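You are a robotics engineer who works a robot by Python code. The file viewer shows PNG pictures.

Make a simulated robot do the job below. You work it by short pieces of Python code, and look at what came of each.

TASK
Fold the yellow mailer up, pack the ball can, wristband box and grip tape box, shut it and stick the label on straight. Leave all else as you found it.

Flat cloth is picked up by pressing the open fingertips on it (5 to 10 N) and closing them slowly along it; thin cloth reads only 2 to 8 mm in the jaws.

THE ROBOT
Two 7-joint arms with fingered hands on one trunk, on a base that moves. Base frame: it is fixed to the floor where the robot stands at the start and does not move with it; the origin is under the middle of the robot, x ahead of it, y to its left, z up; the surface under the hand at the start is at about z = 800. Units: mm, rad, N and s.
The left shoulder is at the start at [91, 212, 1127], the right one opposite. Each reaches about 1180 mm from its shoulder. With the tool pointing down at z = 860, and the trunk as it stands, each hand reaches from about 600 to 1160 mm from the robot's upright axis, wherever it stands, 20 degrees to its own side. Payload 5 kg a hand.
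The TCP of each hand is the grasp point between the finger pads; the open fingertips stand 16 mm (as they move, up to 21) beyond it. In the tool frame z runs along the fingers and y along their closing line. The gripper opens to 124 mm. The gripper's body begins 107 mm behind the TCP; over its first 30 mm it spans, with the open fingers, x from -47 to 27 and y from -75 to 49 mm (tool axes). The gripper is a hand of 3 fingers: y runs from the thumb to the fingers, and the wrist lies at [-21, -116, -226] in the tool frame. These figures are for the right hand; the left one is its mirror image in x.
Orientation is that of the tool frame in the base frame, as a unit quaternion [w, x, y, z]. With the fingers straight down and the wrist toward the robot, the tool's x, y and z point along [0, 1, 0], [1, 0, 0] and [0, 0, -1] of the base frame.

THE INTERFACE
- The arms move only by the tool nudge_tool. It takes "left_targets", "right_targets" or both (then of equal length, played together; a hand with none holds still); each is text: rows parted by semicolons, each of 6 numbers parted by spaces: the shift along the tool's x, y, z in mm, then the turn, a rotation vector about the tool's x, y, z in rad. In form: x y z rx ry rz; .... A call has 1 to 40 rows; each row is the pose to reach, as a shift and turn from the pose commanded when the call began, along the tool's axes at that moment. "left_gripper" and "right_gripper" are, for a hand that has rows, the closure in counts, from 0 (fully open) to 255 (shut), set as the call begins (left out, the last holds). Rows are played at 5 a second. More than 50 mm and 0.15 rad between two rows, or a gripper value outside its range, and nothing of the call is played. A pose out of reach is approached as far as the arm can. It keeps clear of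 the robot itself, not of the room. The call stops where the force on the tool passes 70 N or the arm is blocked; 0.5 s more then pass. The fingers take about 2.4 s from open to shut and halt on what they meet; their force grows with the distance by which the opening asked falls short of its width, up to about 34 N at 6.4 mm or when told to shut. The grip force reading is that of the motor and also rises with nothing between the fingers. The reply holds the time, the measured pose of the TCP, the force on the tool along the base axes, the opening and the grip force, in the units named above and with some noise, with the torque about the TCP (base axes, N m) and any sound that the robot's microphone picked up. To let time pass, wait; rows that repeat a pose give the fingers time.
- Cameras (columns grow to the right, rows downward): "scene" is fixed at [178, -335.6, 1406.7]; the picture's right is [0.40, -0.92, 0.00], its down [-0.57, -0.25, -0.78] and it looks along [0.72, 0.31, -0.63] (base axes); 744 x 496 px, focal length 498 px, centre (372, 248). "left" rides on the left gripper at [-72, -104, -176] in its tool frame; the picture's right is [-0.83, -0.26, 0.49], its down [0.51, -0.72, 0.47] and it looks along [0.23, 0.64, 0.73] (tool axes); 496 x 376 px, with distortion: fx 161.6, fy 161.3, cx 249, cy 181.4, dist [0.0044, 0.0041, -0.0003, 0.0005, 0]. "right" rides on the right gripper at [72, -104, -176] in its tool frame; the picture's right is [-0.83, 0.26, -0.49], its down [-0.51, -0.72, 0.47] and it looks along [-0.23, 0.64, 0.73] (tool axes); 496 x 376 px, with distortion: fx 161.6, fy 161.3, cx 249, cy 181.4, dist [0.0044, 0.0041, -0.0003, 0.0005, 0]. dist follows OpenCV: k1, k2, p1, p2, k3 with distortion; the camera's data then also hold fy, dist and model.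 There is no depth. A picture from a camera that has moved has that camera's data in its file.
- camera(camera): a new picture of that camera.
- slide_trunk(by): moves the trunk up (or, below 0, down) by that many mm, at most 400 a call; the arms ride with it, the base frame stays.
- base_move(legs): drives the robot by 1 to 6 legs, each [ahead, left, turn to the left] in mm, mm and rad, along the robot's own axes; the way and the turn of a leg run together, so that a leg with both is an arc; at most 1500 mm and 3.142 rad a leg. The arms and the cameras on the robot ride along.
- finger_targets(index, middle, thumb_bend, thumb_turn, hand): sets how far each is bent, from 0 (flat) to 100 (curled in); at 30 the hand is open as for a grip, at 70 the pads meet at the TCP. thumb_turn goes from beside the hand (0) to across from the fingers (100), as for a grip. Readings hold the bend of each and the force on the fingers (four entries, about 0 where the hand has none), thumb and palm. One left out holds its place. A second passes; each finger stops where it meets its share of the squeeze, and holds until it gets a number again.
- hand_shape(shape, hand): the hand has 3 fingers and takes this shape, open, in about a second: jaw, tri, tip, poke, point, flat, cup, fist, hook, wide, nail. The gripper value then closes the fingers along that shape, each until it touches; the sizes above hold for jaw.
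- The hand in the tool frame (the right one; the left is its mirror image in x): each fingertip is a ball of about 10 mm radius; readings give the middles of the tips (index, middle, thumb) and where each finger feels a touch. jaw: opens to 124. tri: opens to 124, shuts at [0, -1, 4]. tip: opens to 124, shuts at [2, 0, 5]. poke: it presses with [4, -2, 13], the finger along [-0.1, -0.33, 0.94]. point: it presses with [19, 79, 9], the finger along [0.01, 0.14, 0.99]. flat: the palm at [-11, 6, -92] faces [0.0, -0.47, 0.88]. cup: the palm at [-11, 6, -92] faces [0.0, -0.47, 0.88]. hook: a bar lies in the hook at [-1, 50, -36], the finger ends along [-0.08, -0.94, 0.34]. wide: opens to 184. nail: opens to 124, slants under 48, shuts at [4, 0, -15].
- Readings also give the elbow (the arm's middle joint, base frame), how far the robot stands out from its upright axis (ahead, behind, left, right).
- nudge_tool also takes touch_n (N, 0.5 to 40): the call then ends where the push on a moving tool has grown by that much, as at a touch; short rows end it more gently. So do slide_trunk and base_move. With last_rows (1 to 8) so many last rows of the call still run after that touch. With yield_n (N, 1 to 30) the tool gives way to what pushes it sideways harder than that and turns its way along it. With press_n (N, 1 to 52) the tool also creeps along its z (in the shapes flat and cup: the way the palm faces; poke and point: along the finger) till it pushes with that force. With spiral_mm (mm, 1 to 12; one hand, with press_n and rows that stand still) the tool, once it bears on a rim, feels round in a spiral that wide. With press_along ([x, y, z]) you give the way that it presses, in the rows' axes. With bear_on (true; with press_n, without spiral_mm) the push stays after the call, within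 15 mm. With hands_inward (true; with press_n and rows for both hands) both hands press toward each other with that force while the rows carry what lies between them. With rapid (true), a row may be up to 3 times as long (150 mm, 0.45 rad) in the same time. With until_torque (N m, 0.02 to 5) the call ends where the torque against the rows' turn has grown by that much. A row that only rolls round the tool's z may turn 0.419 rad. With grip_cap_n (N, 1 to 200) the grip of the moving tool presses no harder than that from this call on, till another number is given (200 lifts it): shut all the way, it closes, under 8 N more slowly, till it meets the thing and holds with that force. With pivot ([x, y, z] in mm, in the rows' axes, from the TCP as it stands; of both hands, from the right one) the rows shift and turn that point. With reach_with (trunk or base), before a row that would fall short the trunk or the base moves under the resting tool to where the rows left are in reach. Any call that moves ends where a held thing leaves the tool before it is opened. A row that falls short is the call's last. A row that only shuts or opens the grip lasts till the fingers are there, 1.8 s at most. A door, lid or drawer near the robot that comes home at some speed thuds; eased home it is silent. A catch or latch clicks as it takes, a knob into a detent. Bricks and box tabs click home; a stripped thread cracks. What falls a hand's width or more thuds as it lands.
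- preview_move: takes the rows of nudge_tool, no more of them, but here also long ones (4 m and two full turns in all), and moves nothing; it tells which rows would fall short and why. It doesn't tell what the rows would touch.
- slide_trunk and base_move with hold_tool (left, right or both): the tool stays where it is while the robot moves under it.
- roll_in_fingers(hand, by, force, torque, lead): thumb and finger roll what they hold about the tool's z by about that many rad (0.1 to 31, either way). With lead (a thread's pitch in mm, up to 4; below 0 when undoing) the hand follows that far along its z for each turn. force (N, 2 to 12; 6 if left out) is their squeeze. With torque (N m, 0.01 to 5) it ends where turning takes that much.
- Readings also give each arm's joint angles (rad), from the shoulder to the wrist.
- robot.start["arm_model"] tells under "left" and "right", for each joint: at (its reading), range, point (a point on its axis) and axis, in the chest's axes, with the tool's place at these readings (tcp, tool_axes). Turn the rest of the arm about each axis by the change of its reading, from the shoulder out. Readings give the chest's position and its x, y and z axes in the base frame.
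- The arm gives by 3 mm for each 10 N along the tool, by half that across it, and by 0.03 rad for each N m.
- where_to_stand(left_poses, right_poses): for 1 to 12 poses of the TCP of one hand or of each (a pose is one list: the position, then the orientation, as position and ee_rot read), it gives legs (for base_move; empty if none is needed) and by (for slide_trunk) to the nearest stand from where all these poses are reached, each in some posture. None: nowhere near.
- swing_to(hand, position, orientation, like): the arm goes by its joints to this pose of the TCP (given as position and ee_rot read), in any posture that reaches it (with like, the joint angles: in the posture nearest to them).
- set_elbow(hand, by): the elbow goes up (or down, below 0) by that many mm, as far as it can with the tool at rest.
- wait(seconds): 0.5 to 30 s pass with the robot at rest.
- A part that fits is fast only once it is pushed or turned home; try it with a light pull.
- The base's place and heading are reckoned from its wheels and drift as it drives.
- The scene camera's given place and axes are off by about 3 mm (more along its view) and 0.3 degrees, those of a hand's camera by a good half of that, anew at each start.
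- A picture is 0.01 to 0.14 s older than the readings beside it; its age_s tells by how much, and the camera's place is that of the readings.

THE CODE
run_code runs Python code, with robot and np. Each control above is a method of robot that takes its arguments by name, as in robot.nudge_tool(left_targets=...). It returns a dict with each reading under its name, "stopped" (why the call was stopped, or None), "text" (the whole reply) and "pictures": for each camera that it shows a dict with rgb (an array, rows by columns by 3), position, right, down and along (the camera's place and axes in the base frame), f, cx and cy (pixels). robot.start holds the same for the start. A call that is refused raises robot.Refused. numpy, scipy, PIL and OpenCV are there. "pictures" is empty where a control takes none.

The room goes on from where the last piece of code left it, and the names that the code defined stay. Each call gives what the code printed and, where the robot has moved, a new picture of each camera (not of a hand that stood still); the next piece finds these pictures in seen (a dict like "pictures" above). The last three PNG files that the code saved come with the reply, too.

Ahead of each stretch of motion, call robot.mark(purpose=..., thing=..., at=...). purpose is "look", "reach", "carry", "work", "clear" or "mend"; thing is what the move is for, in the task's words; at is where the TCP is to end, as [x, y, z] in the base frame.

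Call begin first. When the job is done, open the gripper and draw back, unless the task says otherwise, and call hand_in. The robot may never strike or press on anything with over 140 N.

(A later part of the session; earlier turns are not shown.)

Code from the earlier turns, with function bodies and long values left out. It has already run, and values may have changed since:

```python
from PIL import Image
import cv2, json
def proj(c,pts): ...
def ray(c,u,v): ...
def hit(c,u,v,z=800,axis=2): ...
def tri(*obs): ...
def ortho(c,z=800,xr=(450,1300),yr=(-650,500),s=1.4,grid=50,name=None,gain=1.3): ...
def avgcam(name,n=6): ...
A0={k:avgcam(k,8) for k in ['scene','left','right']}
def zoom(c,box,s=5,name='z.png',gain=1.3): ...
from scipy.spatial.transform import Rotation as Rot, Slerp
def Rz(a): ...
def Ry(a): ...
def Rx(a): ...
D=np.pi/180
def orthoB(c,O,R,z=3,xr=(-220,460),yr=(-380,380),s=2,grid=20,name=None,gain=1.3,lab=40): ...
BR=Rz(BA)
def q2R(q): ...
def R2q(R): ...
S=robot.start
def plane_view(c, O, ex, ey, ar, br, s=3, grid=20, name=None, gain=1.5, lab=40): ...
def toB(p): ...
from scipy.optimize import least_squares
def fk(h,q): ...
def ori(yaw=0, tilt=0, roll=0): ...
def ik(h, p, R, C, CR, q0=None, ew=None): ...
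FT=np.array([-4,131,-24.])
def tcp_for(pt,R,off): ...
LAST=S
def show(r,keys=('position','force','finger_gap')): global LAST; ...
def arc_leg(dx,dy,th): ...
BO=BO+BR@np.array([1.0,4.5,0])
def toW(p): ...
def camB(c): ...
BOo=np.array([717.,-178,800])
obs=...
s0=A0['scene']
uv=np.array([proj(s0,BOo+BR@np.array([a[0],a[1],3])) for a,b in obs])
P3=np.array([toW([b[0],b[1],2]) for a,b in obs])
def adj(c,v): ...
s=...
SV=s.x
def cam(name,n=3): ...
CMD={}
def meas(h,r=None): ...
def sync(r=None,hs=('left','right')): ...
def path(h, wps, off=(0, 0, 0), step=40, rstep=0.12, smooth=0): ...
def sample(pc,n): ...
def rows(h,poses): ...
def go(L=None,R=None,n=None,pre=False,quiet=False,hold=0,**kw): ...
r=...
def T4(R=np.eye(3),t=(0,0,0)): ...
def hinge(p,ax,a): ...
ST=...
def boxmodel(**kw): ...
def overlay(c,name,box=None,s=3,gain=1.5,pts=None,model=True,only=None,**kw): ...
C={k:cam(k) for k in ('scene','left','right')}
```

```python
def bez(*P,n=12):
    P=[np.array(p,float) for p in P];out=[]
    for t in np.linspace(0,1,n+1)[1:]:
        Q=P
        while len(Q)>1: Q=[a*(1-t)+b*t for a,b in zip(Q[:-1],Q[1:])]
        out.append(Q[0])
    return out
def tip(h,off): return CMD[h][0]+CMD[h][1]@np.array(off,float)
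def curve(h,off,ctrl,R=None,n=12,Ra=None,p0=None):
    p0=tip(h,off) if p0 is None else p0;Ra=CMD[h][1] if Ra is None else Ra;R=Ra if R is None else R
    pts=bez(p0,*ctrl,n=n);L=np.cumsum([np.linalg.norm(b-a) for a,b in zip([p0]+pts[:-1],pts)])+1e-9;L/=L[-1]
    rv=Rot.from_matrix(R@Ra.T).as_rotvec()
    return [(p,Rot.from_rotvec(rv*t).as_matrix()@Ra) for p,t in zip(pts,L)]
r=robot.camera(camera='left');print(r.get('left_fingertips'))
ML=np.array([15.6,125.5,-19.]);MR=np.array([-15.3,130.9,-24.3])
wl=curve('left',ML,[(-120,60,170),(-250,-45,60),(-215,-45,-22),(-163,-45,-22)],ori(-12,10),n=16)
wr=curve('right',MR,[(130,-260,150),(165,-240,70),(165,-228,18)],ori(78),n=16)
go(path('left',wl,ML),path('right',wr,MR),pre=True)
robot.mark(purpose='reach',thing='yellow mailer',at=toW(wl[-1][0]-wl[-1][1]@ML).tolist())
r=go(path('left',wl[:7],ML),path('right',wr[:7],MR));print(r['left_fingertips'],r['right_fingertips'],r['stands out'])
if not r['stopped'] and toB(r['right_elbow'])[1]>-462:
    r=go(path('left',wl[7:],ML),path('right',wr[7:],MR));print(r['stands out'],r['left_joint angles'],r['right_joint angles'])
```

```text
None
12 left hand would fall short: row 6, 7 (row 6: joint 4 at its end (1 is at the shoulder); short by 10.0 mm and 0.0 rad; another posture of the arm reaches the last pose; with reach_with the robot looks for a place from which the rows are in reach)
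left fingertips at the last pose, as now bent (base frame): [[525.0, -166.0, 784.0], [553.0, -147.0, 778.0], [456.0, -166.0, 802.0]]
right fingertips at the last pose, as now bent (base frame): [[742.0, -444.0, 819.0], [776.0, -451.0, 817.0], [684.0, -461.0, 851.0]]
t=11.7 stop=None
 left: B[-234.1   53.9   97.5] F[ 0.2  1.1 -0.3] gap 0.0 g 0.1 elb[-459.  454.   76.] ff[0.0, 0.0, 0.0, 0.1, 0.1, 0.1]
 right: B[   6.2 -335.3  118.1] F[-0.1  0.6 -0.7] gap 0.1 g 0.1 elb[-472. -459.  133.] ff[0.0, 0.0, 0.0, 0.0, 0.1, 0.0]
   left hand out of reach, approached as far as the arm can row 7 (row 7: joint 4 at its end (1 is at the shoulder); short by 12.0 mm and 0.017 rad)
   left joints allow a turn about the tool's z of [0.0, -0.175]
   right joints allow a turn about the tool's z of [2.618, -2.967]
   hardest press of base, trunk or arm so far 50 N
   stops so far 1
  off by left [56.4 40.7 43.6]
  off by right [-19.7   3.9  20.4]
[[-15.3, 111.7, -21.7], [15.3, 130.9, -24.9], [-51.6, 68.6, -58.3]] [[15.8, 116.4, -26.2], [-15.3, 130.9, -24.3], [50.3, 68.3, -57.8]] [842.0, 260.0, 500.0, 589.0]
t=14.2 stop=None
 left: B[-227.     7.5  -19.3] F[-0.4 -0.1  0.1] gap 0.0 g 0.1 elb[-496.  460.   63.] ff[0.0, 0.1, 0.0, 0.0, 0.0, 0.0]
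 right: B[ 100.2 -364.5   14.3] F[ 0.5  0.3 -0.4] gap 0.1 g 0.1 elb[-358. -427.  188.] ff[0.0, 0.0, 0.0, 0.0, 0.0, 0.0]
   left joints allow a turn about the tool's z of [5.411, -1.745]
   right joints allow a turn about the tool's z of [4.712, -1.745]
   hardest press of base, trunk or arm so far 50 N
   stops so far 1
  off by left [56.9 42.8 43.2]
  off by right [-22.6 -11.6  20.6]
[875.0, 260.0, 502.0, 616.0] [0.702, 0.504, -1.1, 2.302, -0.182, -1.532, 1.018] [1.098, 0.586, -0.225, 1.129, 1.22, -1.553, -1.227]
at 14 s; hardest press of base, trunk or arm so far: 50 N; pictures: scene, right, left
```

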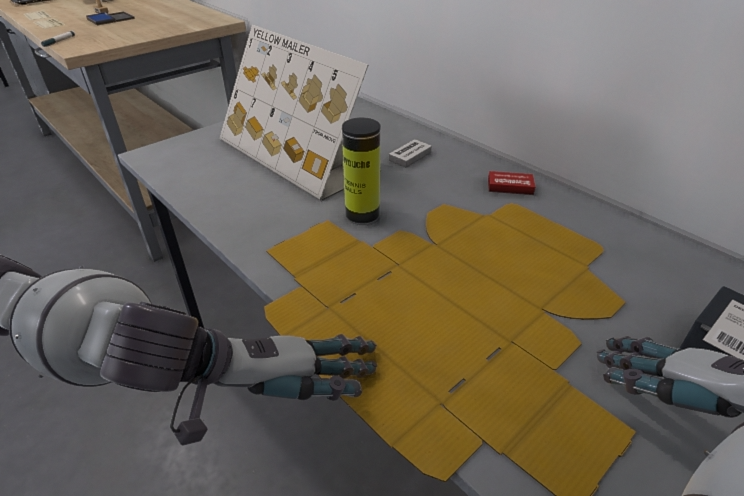

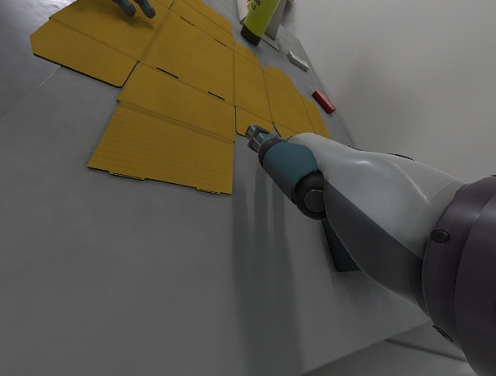

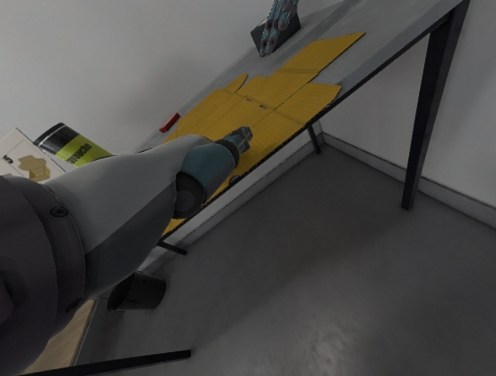

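```python
def tipsB(h,r=None):
    r=r or LAST;p,R=meas(h,r);return (np.array(r[h+'_fingertips'])@R.T+p)
def show(r):
    global LAST; LAST=r
    s=f"t={r['clock']} stop={r['stopped']}"
    for h in ('left','right'):
        s+=f"\n {h}: B{toB(r[h+'_position']).round(1)} F{(BR.T@np.array(r[h+'_force'])).round(1)} gap {r[h+'_finger_gap']} g {r[h+'_gripper_force']} elb{toB(r[h+'_elbow']).round()} ff{r[h+'_finger forces']} tips{tipsB(h,r).round().astype(int).tolist()}"
    print(s)
    for k in r:
        if k not in S and not k.startswith(('hardest','stops so')) and 'joints allow' not in k: print('  ',k,r[k])
class Halt(Exception): pass
def go(L=None,R=None,n=None,pre=False,hold=0,okstop=False,**kw):
    ps={h:v for h,v in (('left',L),('right',R)) if v is not None}
    if n is None: n=max(1,max(int(np.ceil(v[1][-1]-1e-3)) for v in ps.values()))
    sm={h:sample(v,n) for h,v in ps.items()}
    for h in sm: sm[h]+= [sm[h][-1]]*hold
    a={h+'_targets':rows(h,sm[h]) for h in sm}
    pv=robot.preview_move(**a);ok='every row is in reach' in pv['text']
    if pre or not ok:
        print(n,pv['text'].split('\n')[0] if ok else pv['text'])
        if pre: return ok
        raise Halt('not in reach; nothing moved')
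    r=robot.nudge_tool(**a,**kw);show(r)
    short=any('out of reach' in k for k in r)
    for h in sm:
        e=meas(h,r)[0]-sm[h][-1][0]
        if np.linalg.norm(e)>3: print('  off by',h,e.round(1))
        if r['stopped'] or short or 'yield_n' in kw or 'press_n' in kw: sync(r,[h])
        else: CMD[h]=sm[h][-1]
    if (r['stopped'] and not okstop and 'touch_n' not in kw) or short: raise Halt(str(r['stopped']))
    return r
sync(LAST);show(LAST)
ML=np.array([15.3,130.9,-24.9])
wl=curve('left',ML,[(-190,-30,35),(-235,-45,15),(-215,-45,-22),(-163,-45,-22)],ori(-12,14),n=12)
wr=curve('right',MR,[(165,-228,17)],ori(78),n=2)
go(path('left',wl,ML,step=30),path('right',wr,MR),pre=True)
print([p.round().tolist() for p,_ in wl])
```

```text
t=14.2 stop=None
 left: B[-227.     7.5  -19.3] F[-0.4 -0.1  0.1] gap 0.0 g 0.1 elb[-496.  460.   63.] ff[0.0, 0.1, 0.0, 0.0, 0.0, 0.0] tips[[-124, -26, 18], [-100, 1, 23], [-177, -53, 48]]
 right: B[ 100.2 -364.5   14.3] F[ 0.5  0.3 -0.4] gap 0.1 g 0.1 elb[-358. -427.  188.] ff[0.0, 0.0, 0.0, 0.0, 0.0, 0.0] tips[[127, -250, 41], [161, -248, 39], [78, -283, 72]]
7 every row is in reach
[[-128.0, -9.0, 26.0], [-152.0, -17.0, 26.0], [-172.0, -24.0, 24.0], [-188.0, -30.0, 20.0], [-199.0, -35.0, 15.0], [-206.0, -38.0, 9.0], [-208.0, -41.0, 2.0], [-207.0, -43.0, -5.0], [-201.0, -44.0, -11.0], [-192.0, -45.0, -17.0], [-179.0, -45.0, -21.0], [-163.0, -45.0, -22.0]]
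at 14 s; hardest press of base, trunk or arm so far: 50 N; pictures: scene
```

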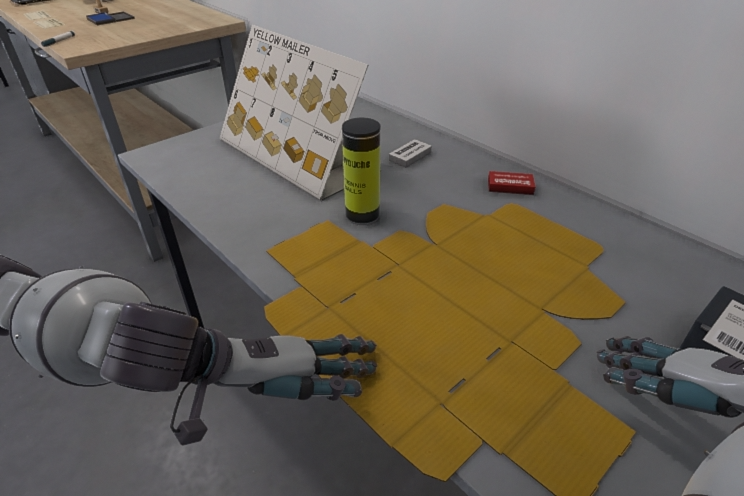

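```python
robot.mark(purpose='reach',thing='yellow mailer',at=toW(wl[-1][0]-wl[-1][1]@ML).tolist())
r=go(path('left',wl,ML,step=25),path('right',wr,MR))
w=curve('left',ML,[(-163,-45,15),(-145,-45,35),(-132,-45,70)],ori(-12,20))
robot.mark(purpose='work',thing='yellow mailer',at=toW(w[-1][0]-w[-1][1]@ML).tolist())
r=go(path('left',w,ML,step=14))
```

```text
t=16.9 stop=None
 left: B[-287.6  -36.   -80.8] F[ 0.2  0.8 -0.6] gap 0.0 g 0.1 elb[-544.  445.   44.] ff[0.1, 0.0, 0.1, 0.1, 0.0, 0.1] tips[[-188, -74, -30], [-166, -47, -24], [-247, -98, -8]]
 right: B[ 121.6 -352.6   -7.5] F[-0.6  0.5  0.8] gap 0.1 g 0.0 elb[-316. -400.  206.] ff[0.0, 0.1, 0.0, 0.0, 0.0, 0.0] tips[[131, -235, 19], [164, -228, 16], [87, -275, 50]]
  off by left [-3.1 -1.2 -3. ]
t=18.7 stop=None
 left: B[-249.4  -38.2    1.5] F[ 0.2 -0.5 -0.3] gap 0.0 g 0.1 elb[-509.  436.   52.] ff[0.0, 0.7, 0.1, 0.0, 0.1, 0.0] tips[[-157, -74, 60], [-134, -48, 69], [-217, -99, 79]]
 right: B[ 121.9 -352.5   -8. ] F[-0.8 -0.   0.3] gap 0.1 g 0.1 elb[-320. -398.  206.] ff[0.0, 0.0, 0.1, 0.1, 0.0, 0.0] tips[[131, -235, 18], [165, -228, 16], [88, -275, 50]]
   left_touch [None, [16.8, 123.2, -47.8], None]
  off by left [-2.2 -2.1 -0.3]
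at 19 s; hardest press of base, trunk or arm so far: 50 N; pictures: scene, right, left
```

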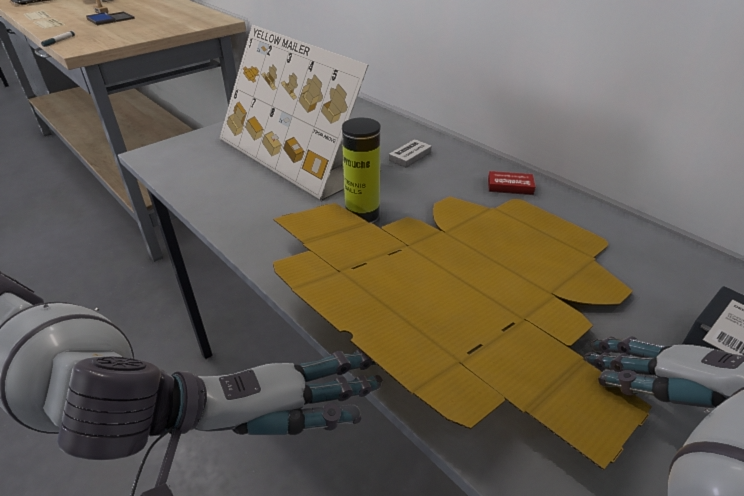

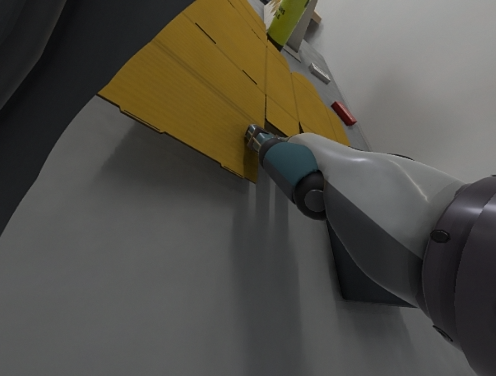

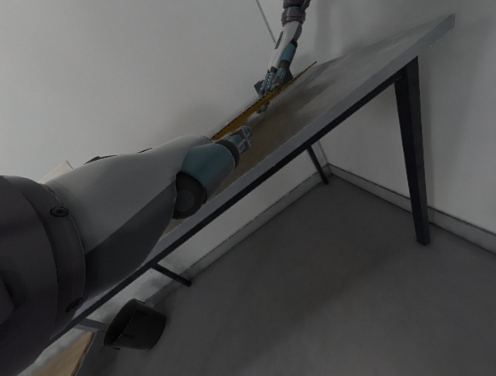

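```python
from scipy import ndimage
def ymask(c):
    hsv=cv2.cvtColor(c['rgb'],cv2.COLOR_RGB2HSV)
    return (hsv[...,0]>=15)&(hsv[...,0]<=27)&(hsv[...,1]>150)&(hsv[...,2]>35)
def mp(name,xy,**kw):
    # 3D place of the blank point xy of a panel
    ST0={k:0 for k in ST};a=boxmodel(**ST0)[name];b=boxmodel(**kw)[name]
    A=np.c_[a[:,:2],np.ones(len(a))];M=np.linalg.lstsq(A,b,rcond=None)[0];return np.array([xy[0],xy[1],1.])@M
def fitpts(obs,free,prior=0.02,**init):
    s0=dict(ST);s0.update(init);x0=np.array([s0[k] for k in free],float)
    def f(x):
        s=dict(s0);s.update(zip(free,x))
        return np.concatenate([proj(c,mp(n,xy,**s))-np.array(uv) for c,n,xy,uv in obs]+[prior*(x-x0)])
    r=least_squares(f,x0,loss='soft_l1');s0.update(zip(free,r.x.round(1).tolist()))
    print({k:s0[k] for k in free},'res',np.abs(r.fun[:2*len(obs)]).reshape(-1,2).max(1).round(1).tolist());return s0
C={k:cam(k) for k in ('scene','right')};sc=C['scene']
obs=[(sc,'eFL',(-162,203),(273,264)),(sc,'eFR',(-162,-203),(470,427)),(sc,'eFR',(-85,-203),(505,401)),(sc,'iR',(-76,-330),(604,468)),(sc,'eBR',(162,-203),(591,323)),(sc,'eBR',(85,-203),(570,346)),(sc,'dR',(301,-207),(632,292)),(sc,'iL',(-76,330),(274,218)),(sc,'iL',(76,330),(333,203)),(sc,'front',(-170,0),(347,331)),(C['right'],'iR',(76,-330),(256,183)),(C['right'],'iR',(-76,-330),(97,95))]
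s1=fitpts(obs,['x','y','z','yaw','pitch','roll','front','back','lid','sL','sR'],prior=0.1,z=50,pitch=8)
overlay(sc,'c.png',(200,100,744,496),2.6,**s1);overlay(C['right'],'b.png',(80,0,400,260),4,gain=2,**s1)
print(boxmodel(**s1)['eBR'].round(),boxmodel(**s1)['back'].round(),boxmodel(**s1)['front'].round(),boxmodel(**s1)['tuck'].round())
```

```text
{'x': 26.5, 'y': 1.0, 'z': 44.5, 'yaw': 0.8, 'pitch': 10.6, 'roll': -0.3, 'front': 5.5, 'back': 5.1, 'lid': -2.4, 'sL': 1.9, 'sR': -1.5} res [0.4, 1.5, 1.0, 2.0, 2.1, 1.1, 0.4, 1.3, 1.8, 4.1, 1.9, 0.8]
[[ 111. -124.   32.]
 [ 113. -201.   32.]
 [ 190. -200.   25.]
 [ 201. -175.   24.]
 [ 205. -122.   23.]] [[ 108. -124.   32.]
 [ 104.  128.   31.]
 [ 203.  130.   21.]
 [ 207. -122.   23.]] [[ -51. -126.   62.]
 [ -55.  126.   61.]
 [-150.  125.   88.]
 [-148.    9.   89.]
 [-139.   -1.   86.]
 [-148.  -11.   89.]
 [-146. -127.   90.]] [[ 364. -106.    1.]
 [ 360.  118.   -0.]
 [ 425.  119.   -9.]
 [ 438.  105.  -11.]
 [ 441.  -91.  -10.]
 [ 428. -105.   -8.]]
at 19 s; hardest press of base, trunk or arm so far: 50 N; pictures: c.png, b.png
```

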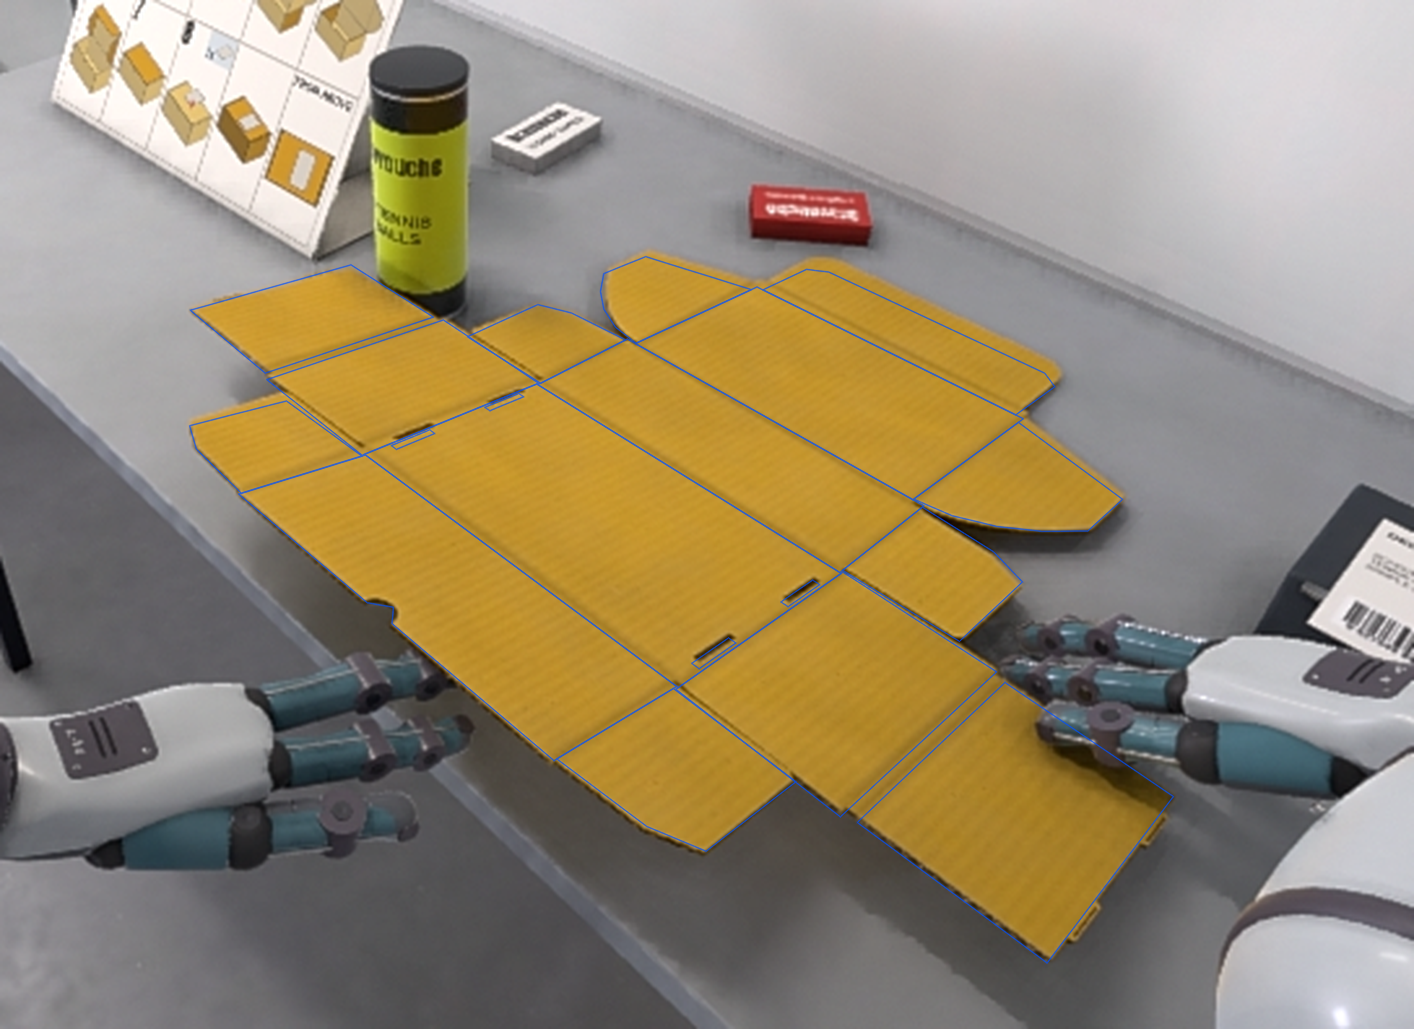

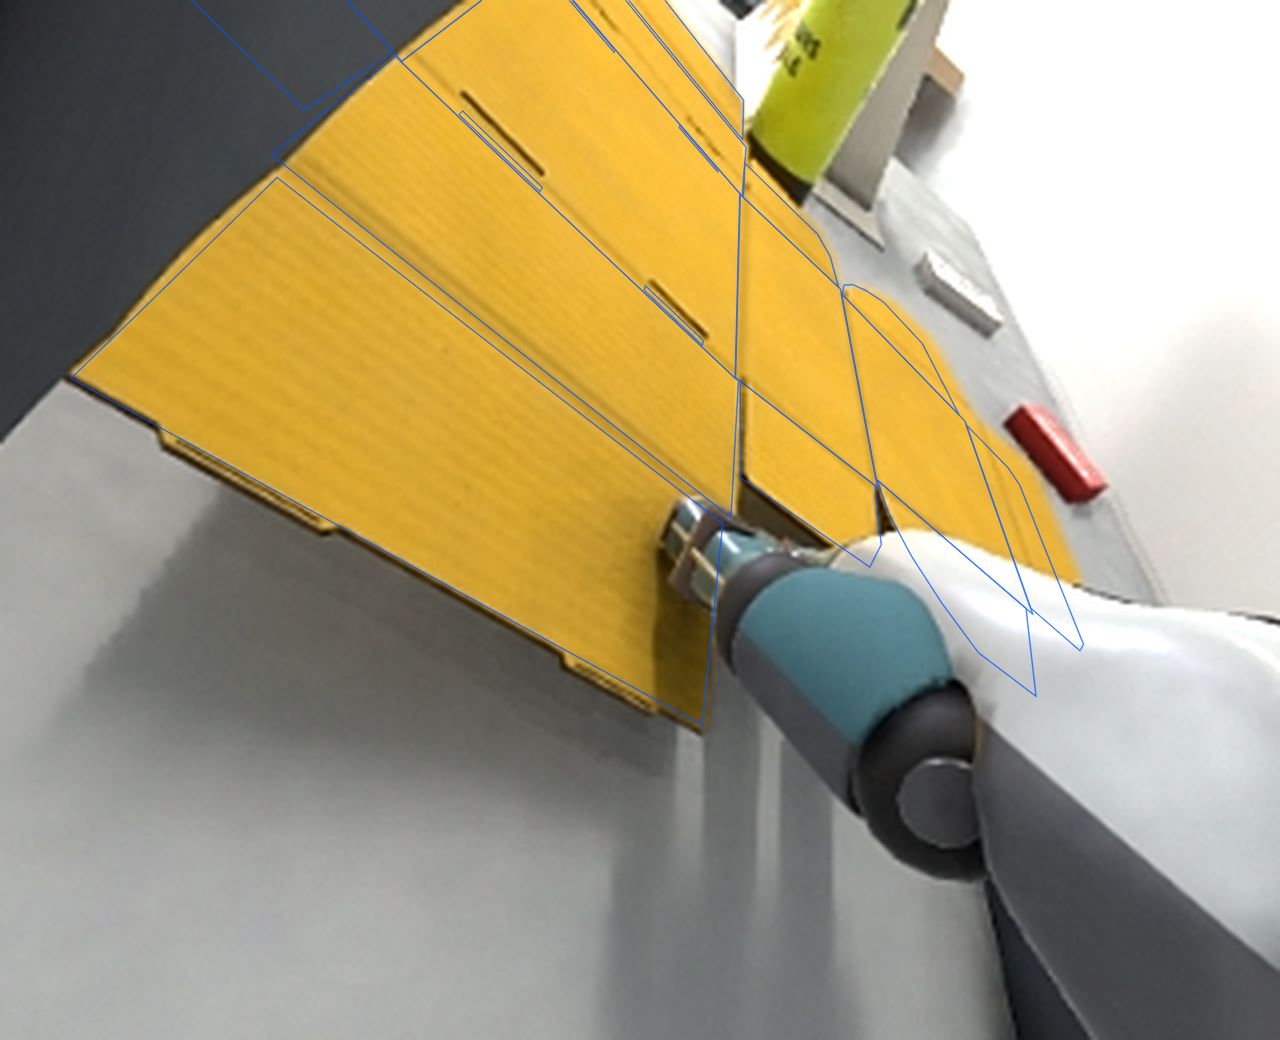

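```python
w=curve('left',ML,[(-165,-46,69),(-188,-46,72),(-188,-46,100)],ori(-16,22))
go(path('left',w,ML,step=12),pre=True)
robot.mark(purpose='work',thing='yellow mailer',at=toW(w[-1][0]-w[-1][1]@ML).tolist())
r=go(path('left',w,ML,step=12))
```

```text
7 every row is in reach
t=20.6 stop=None
 left: B[-301.8  -30.    26.2] F[ 0.3 -0.1  0.5] gap 0.0 g 0.1 elb[-532.  459.   53.] ff[0.1, 0.1, 0.0, 0.1, 0.0, 0.0] tips[[-214, -72, 91], [-190, -47, 99], [-276, -92, 106]]
 right: B[ 121.6 -352.5   -7.7] F[-1.2  0.1  0.7] gap 0.1 g 0.1 elb[-317. -399.  206.] ff[0.1, 0.1, 0.1, 0.0, 0.0, 0.0] tips[[131, -235, 18], [164, -228, 16], [87, -275, 50]]
at 21 s; hardest press of base, trunk or arm so far: 50 N; pictures: scene, left
```

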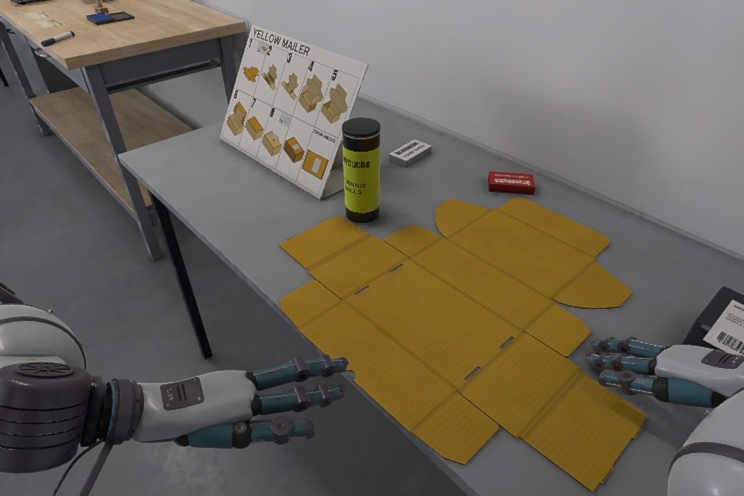

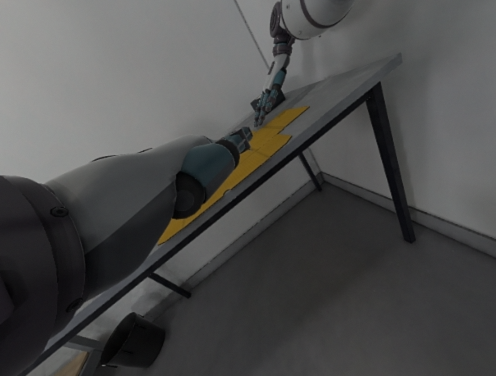

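```python
def edgefit(cs,free,iters=4,rad=(7,4,3,2),only=None,verbose=True,**init):
    # fits the model outline to yellow/non-yellow transitions
    s=dict(ST);s.update(init)
    Y=[]
    for c in cs:
        f=c['rgb'].astype(float);Y.append(ndimage.gaussian_filter(((f[...,0]+f[...,1])/2-f[...,2])/(f.mean(2)+20)*(f[...,0]>f[...,1]*1.05),0.5))
    def samples(s):
        P_=[];N=[]
        for n,pl in boxmodel(**s).items():
            if n.startswith('slot') or (only and n not in only): continue
            for a,b in zip(pl,np.roll(pl,-1,0)):
                k=KN.setdefault((n,len(P_)),max(1,int(np.linalg.norm(b-a)/14)))
                t=(np.arange(k)+0.5)/k;P_.append(a+(b-a)*t[:,None]);N.append(np.tile((b-a)/np.linalg.norm(b-a),(k,1)))
        return np.concatenate(P_),np.concatenate(N)
    KN={};x00=np.array([s[k] for k in free],float)
    for it in range(len(rad)):
        P_,T_=samples(s);M=[]
        for c,y in zip(cs,Y):
            uv=proj(c,P_);t=proj(c,P_+T_)-uv;t/=np.linalg.norm(t,axis=1)[:,None]+1e-9;nn=np.c_[-t[:,1],t[:,0]]
            d=np.arange(-rad[it]-1,rad[it]+1.01,0.5);q=uv[:,None]+d[None,:,None]*nn[:,None]
            v=ndimage.map_coordinates(y,[q[...,1]-0.5,q[...,0]-0.5],order=1,cval=np.nan);g=np.abs(v[:,4:]-v[:,:-4]);dd=d[2:-2]
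            ok=np.isfinite(g).all(1)&((P_-c['position'])@c['along']>20);g=np.nan_to_num(g);j=g.argmax(1);ok&=(g.max(1)>0.45)&(j>0)&(j<len(dd)-1)
            M.append((c,ok,uv+nn*dd[j][:,None],nn))
        def f(x):
            s2=dict(s);s2.update(zip(free,x));P2,_=samples(s2)
            return np.concatenate([((proj(c,P2[ok])-tg[ok])*nn[ok]).sum(1) for c,ok,tg,nn in M]+[0.05*(x-x00)])
        r=least_squares(f,[s[k] for k in free],loss='cauchy',f_scale=1.0,diff_step=None,max_nfev=12);s.update(zip(free,r.x.round(1).tolist()))
    if verbose: print({k:s[k] for k in free},'n',len(r.fun),'med',np.median(np.abs(r.fun)).round(2))
    return s
C={k:cam(k) for k in ('scene','right','left')}
s1=edgefit([C['scene'],C['right']],['x','y','yaw'],x=26,y=0,yaw=0)
s1=edgefit([C['scene'],C['right']],['x','y','yaw','front','sL','sR','back','lid'],**s1)
overlay(C['scene'],'c.png',(200,100,744,496),2.6,**s1)
```

```text
{'x': 32.3, 'y': -5.4, 'yaw': 0.8} n 30 med 0.91
{'x': 31.1, 'y': -4.0, 'yaw': 0.8, 'front': 0.3, 'sL': 1.0, 'sR': -0.6, 'back': 1.4, 'lid': -0.8} n 52 med 0.12
at 21 s; hardest press of base, trunk or arm so far: 50 N; pictures: c.png
```

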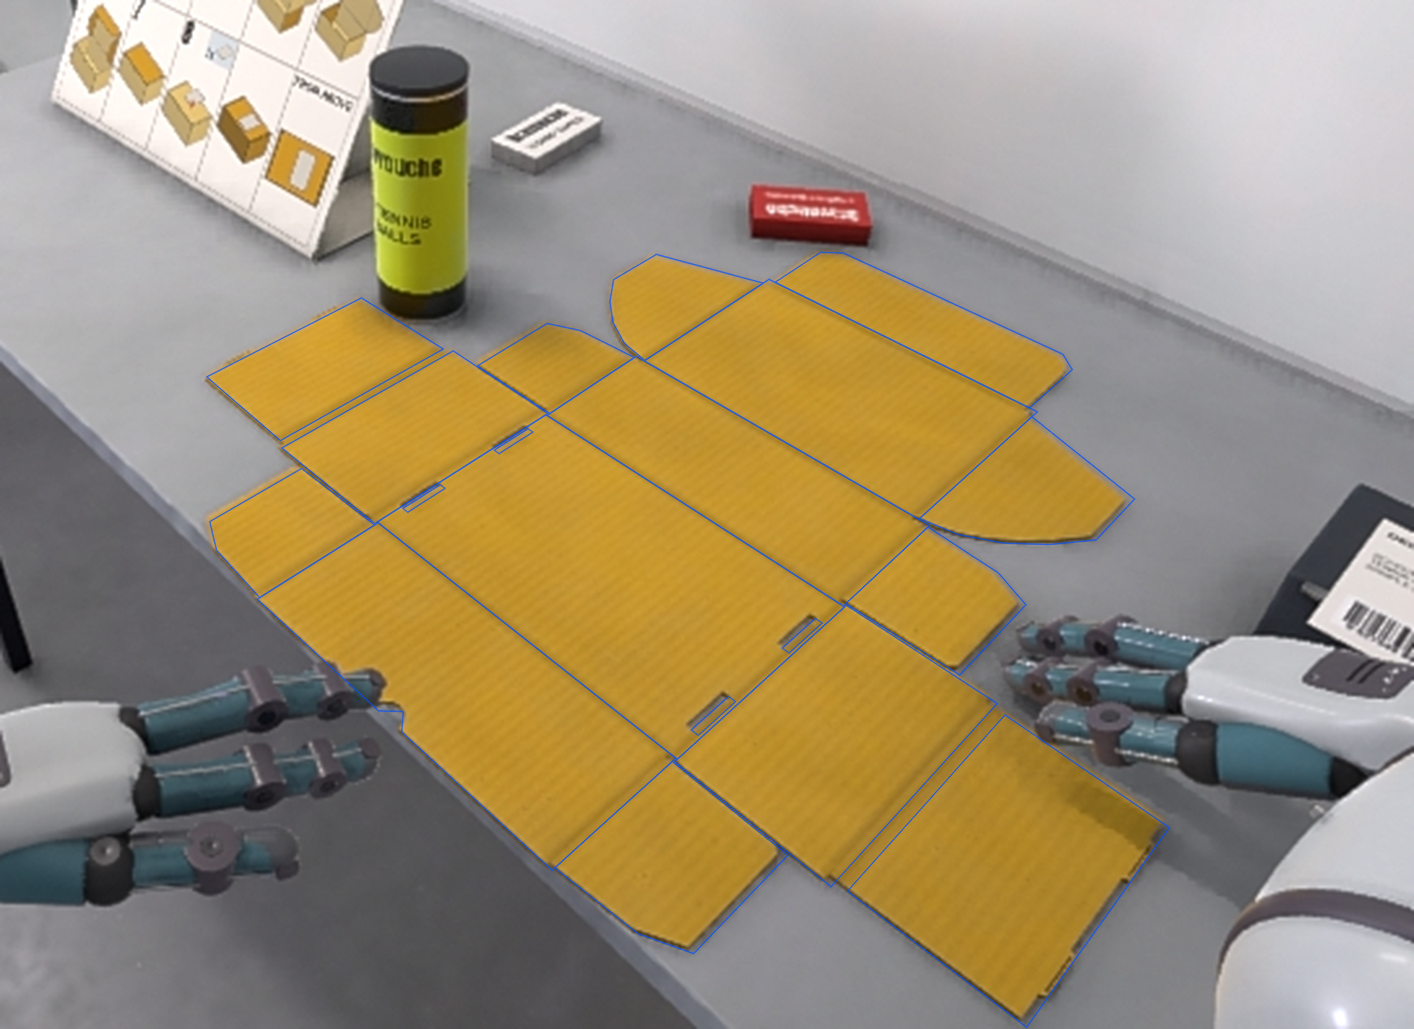

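```python
wr=curve('right',MR,[(150,-200,55),(85,-85,55),(68,-70,20)],ori(86,0))
wl=curve('left',ML,[(-195,-20,50),(-195,20,0),(-182,25,-32)],ori(-15,22))
robot.mark(purpose='mend',thing='yellow mailer',at=toW(wr[-1][0]-wr[-1][1]@MR).tolist())
r=go(path('left',wl,ML,step=28),path('right',wr,MR,step=28))
r=go(R=path('right',[((68,-70,2),None)],MR,step=3),touch_n=5)
print(r['text'][:200])
```

```text
t=23.4 stop=None
 left: B[-296.    40.3 -104.9] F[-0.5  0.1  0.1] gap 0.0 g 0.1 elb[-570.  543.   95.] ff[0.0, 0.1, 0.0, 0.0, 0.0, 0.1] tips[[-208, 0, -42], [-184, 25, -33], [-269, -21, -25]]
 right: B[  42.6 -198.6   -4.7] F[-0.8  0.5  0. ] gap 0.1 g 0.1 elb[-375. -382.  136.] ff[0.0, 0.0, 0.0, 0.1, 0.0, 0.0] tips[[35, -81, 21], [67, -69, 20], [-3, -127, 53]]
t=25.3 stop=stopped in row 6 (right hand): the force on the tool changed by as much as was asked; the commanded pose now lies on the row's line, as far along as the tool got
 left: B[-296.3   40.4 -104.8] F[ 1.  -0.4  0.2] gap 0.0 g 0.1 elb[-570.  543.   95.] ff[0.0, 0.0, 0.1, 0.1, 0.0, 0.0] tips[[-208, -1, -41], [-184, 25, -33], [-270, -21, -25]]
 right: B[  42.6 -200.2  -15.4] F[-0.1 -0.3  2.2] gap 0.1 g 0.1 elb[-380. -381.  133.] ff[0.7, 2.1, 0.0, 0.0, 0.0, 0.0] tips[[34, -85, 11], [67, -70, 11], [-3, -129, 43]]
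   right_touch [[15.7, 114.6, -16.8], [-14.7, 131.8, -16.6], None]
   stopped in row 6 (right hand) the force on the tool changed by as much as was asked; the commanded pose now lies on the row's line, as far along as the tool got
  off by right [-1.  -0.7  6.9]
clock: 25.3
left_position: [466.9, -14.7, 695.2]
left_ee_rot: [0.172, 0.889, 0.416, 0.083]
left_force: [0.7, -0.8, 0.2]
left_ft_torque: [0.02, 0.0, 0.02]
left_finger_gap: 0.0
left_gripper_force: 0.1
l
at 25 s; hardest press of base, trunk or arm so far: 50 N; pictures: scene, right, left
```

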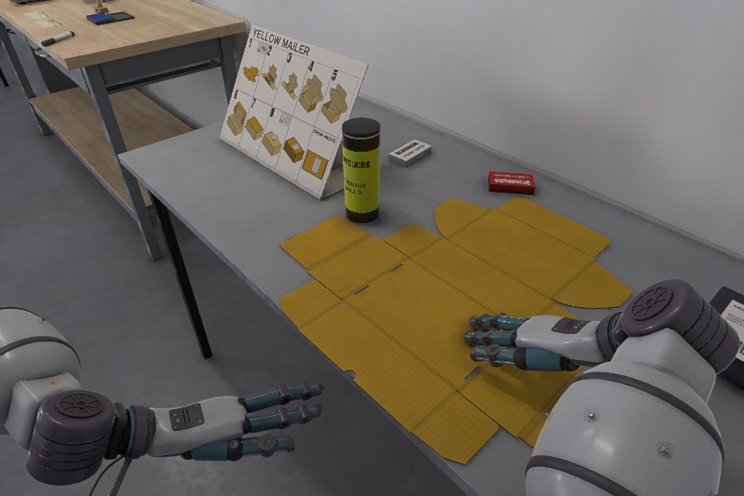

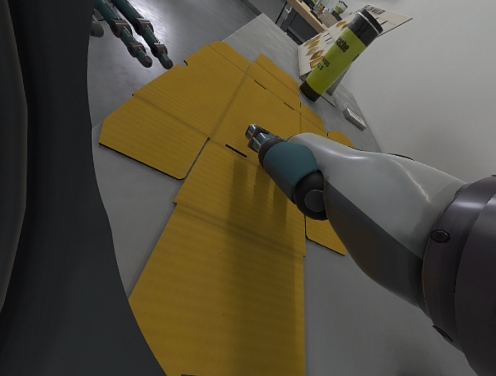

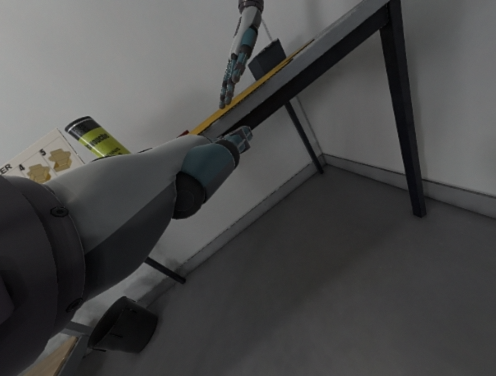

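```python
p=tip('right',MR);print(p)
robot.mark(purpose='mend',thing='yellow mailer',at=toW(CMD['right'][0]+[-62,0,-6]).tolist())
r=go(R=path('right',[(p+[-1,0,-6],None),(p+[-62,0,-6],None)],MR,step=12))
C={k:cam(k,2) for k in ('scene','right')}
import inspect
src=inspect.getsource(edgefit) if False else None
f=C['scene']['rgb'].astype(float);y=((f[...,0]+f[...,1])/2-f[...,2])/(f.mean(2)+20);print(y[300,275:300].round(2),C['scene']['rgb'][300,300])
overlay(C['scene'],'c.png',(200,100,744,496),2.6,x=-31,y=-1,yaw=0.5)
```

```text
[ 67.12535221 -71.09744853  10.65749064]
t=27.0 stop=None
 left: B[-296.2   40.3 -104.5] F[-0.3  0.3 -0.6] gap 0.0 g 0.0 elb[-570.  543.   95.] ff[0.1, 0.0, 0.0, 0.0, 0.0, 0.0] tips[[-206, -1, -37], [-184, 25, -32], [-270, -21, -25]]
 right: B[ -19.5 -200.2  -18.9] F[ 0.6 -1.3  5.3] gap 0.1 g 0.1 elb[-435. -402.  112.] ff[0.5, 5.3, 0.0, 0.0, 0.0, 0.0] tips[[-27, -81, 11], [4, -70, 11], [-64, -129, 40]]
   right_touch [[16.6, 117.5, -20.1], [-12.3, 132.6, -18.7], None]
[0.   0.04 0.18 0.41 0.64 0.73 0.76 0.77 0.79 0.79 0.8  0.81 0.8  0.78
 0.8  0.8  0.82 0.84 0.81 0.8  0.79 0.8  0.79 0.81 0.8 ] [138 104  33]
at 27 s; hardest press of base, trunk or arm so far: 50 N; pictures: scene, right, c.png
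```

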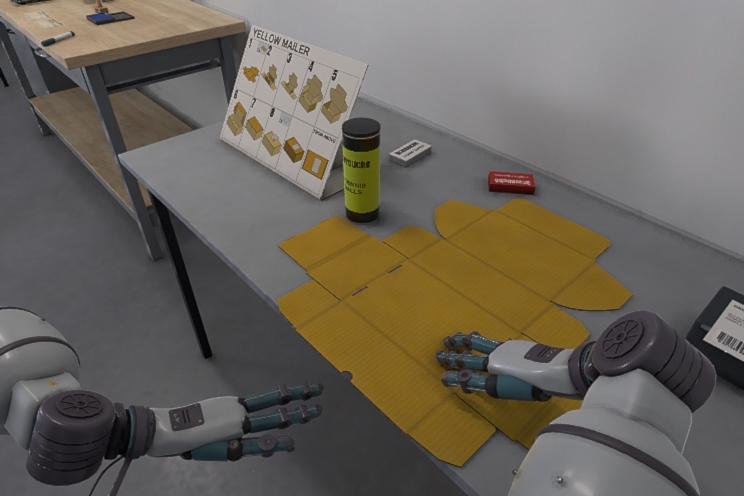

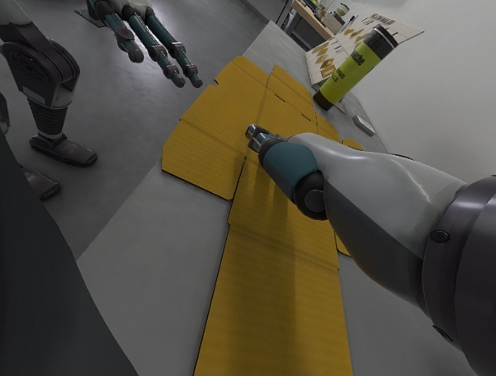

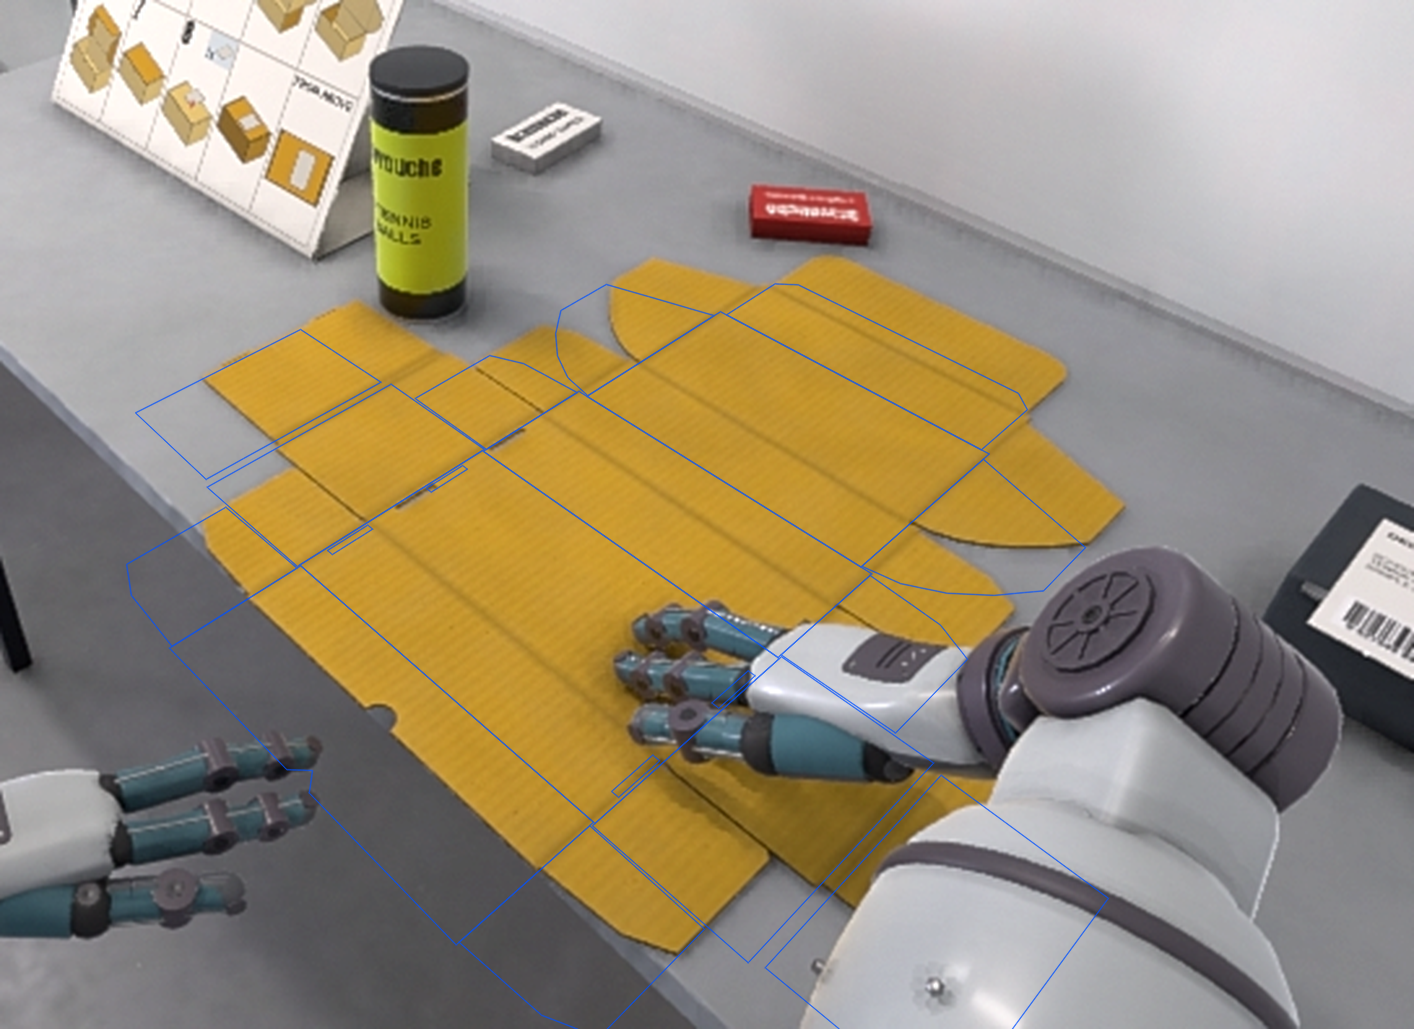

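```python
def edgefit(cs,free,rad=(7,4,3,2,2),only=None,verbose=True,thr=0.26,prior=0.05,**init):
    s=dict(ST);s.update(init);Y=[]
    for c in cs:
        f=c['rgb'].astype(float);Y.append(ndimage.gaussian_filter(np.clip((f[...,0]-f[...,2])/(f.mean(2)+20),0,1.1)*(f[...,0]>f[...,1]*1.0),0.5))
    KN={}
    def samples(s):
        P_=[];N=[]
        for n,pl in boxmodel(**s).items():
            if n.startswith('slot') or (only and n not in only): continue
            for a,b in zip(pl,np.roll(pl,-1,0)):
                k=KN.setdefault((n,len(P_)),max(1,int(np.linalg.norm(b-a)/14)))
                t=(np.arange(k)+0.5)/k;P_.append(a+(b-a)*t[:,None]);N.append(np.tile((b-a)/np.linalg.norm(b-a),(k,1)))
        return np.concatenate(P_),np.concatenate(N)
    x00=np.array([s[k] for k in free],float)
    for it in range(len(rad)):
        P_,T_=samples(s);M=[]
        for c,y in zip(cs,Y):
            uv=proj(c,P_);t=proj(c,P_+T_)-uv;t/=np.linalg.norm(t,axis=1)[:,None]+1e-9;nn=np.c_[-t[:,1],t[:,0]]
            d=np.arange(-rad[it]-1.5,rad[it]+1.51,0.25);q=np.clip(uv[:,None]+d[None,:,None]*nn[:,None],-1e4,1e4)
            v=ndimage.map_coordinates(y,[q[...,1]-0.5,q[...,0]-0.5],order=1,cval=np.nan);g=np.abs(v[:,12:]-v[:,:-12]);dd=d[6:-6]
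            ok=np.isfinite(g).all(1)&((P_-c['position'])@c['along']>20);g=np.nan_to_num(g);j=g.argmax(1);ok&=(g.max(1)>thr*1.4)&(j>0)&(j<len(dd)-1)
            M.append((c,ok,uv+nn*dd[j][:,None],nn))
        def f(x):
            s2=dict(s);s2.update(zip(free,x-100));P2,_=samples(s2)
            return np.concatenate([((proj(c,P2[ok])-tg[ok])*nn[ok]).sum(1) for c,ok,tg,nn in M]+[prior*(x-100-x00)])
        r=least_squares(f,np.array([s[k] for k in free])+100.,loss='cauchy',f_scale=1.0,diff_step=1e-4,max_nfev=10);s.update(zip(free,(r.x-100).round(1).tolist()))
    if verbose: print({k:s[k] for k in free},'n',[int(m[1].sum()) for m in M],'med',np.median(np.abs(r.fun)).round(2))
    return s
C={k:cam(k,4) for k in ('scene','right','left')}
s1=edgefit([C['scene']],['x','y','yaw'],x=26,y=0,yaw=0)
s1=edgefit([C['right']],['x','y','yaw'],x=26,y=0,yaw=0)
I3=np.eye(3);Z3=np.zeros(3)
orthoB(C['scene'],Z3,I3,z=1,xr=(-200,-60),yr=(-260,260),s=3,grid=10,lab=20,name='a.png')
orthoB(C['right'],Z3,I3,z=1,xr=(-200,-60),yr=(-260,260),s=3,grid=10,lab=20,name='b.png',gain=1.7)
zoom(C['left'],(150,0,400,250),5,'c.png',2.2)
```

```text
{'x': 26.4, 'y': -0.8, 'yaw': 0.3} n [144] med 0.27
{'x': 27.5, 'y': -5.4, 'yaw': 0.5} n [99] med 0.62
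at 27 s; hardest press of base, trunk or arm so far: 50 N; pictures: a.png, b.png, c.png
```

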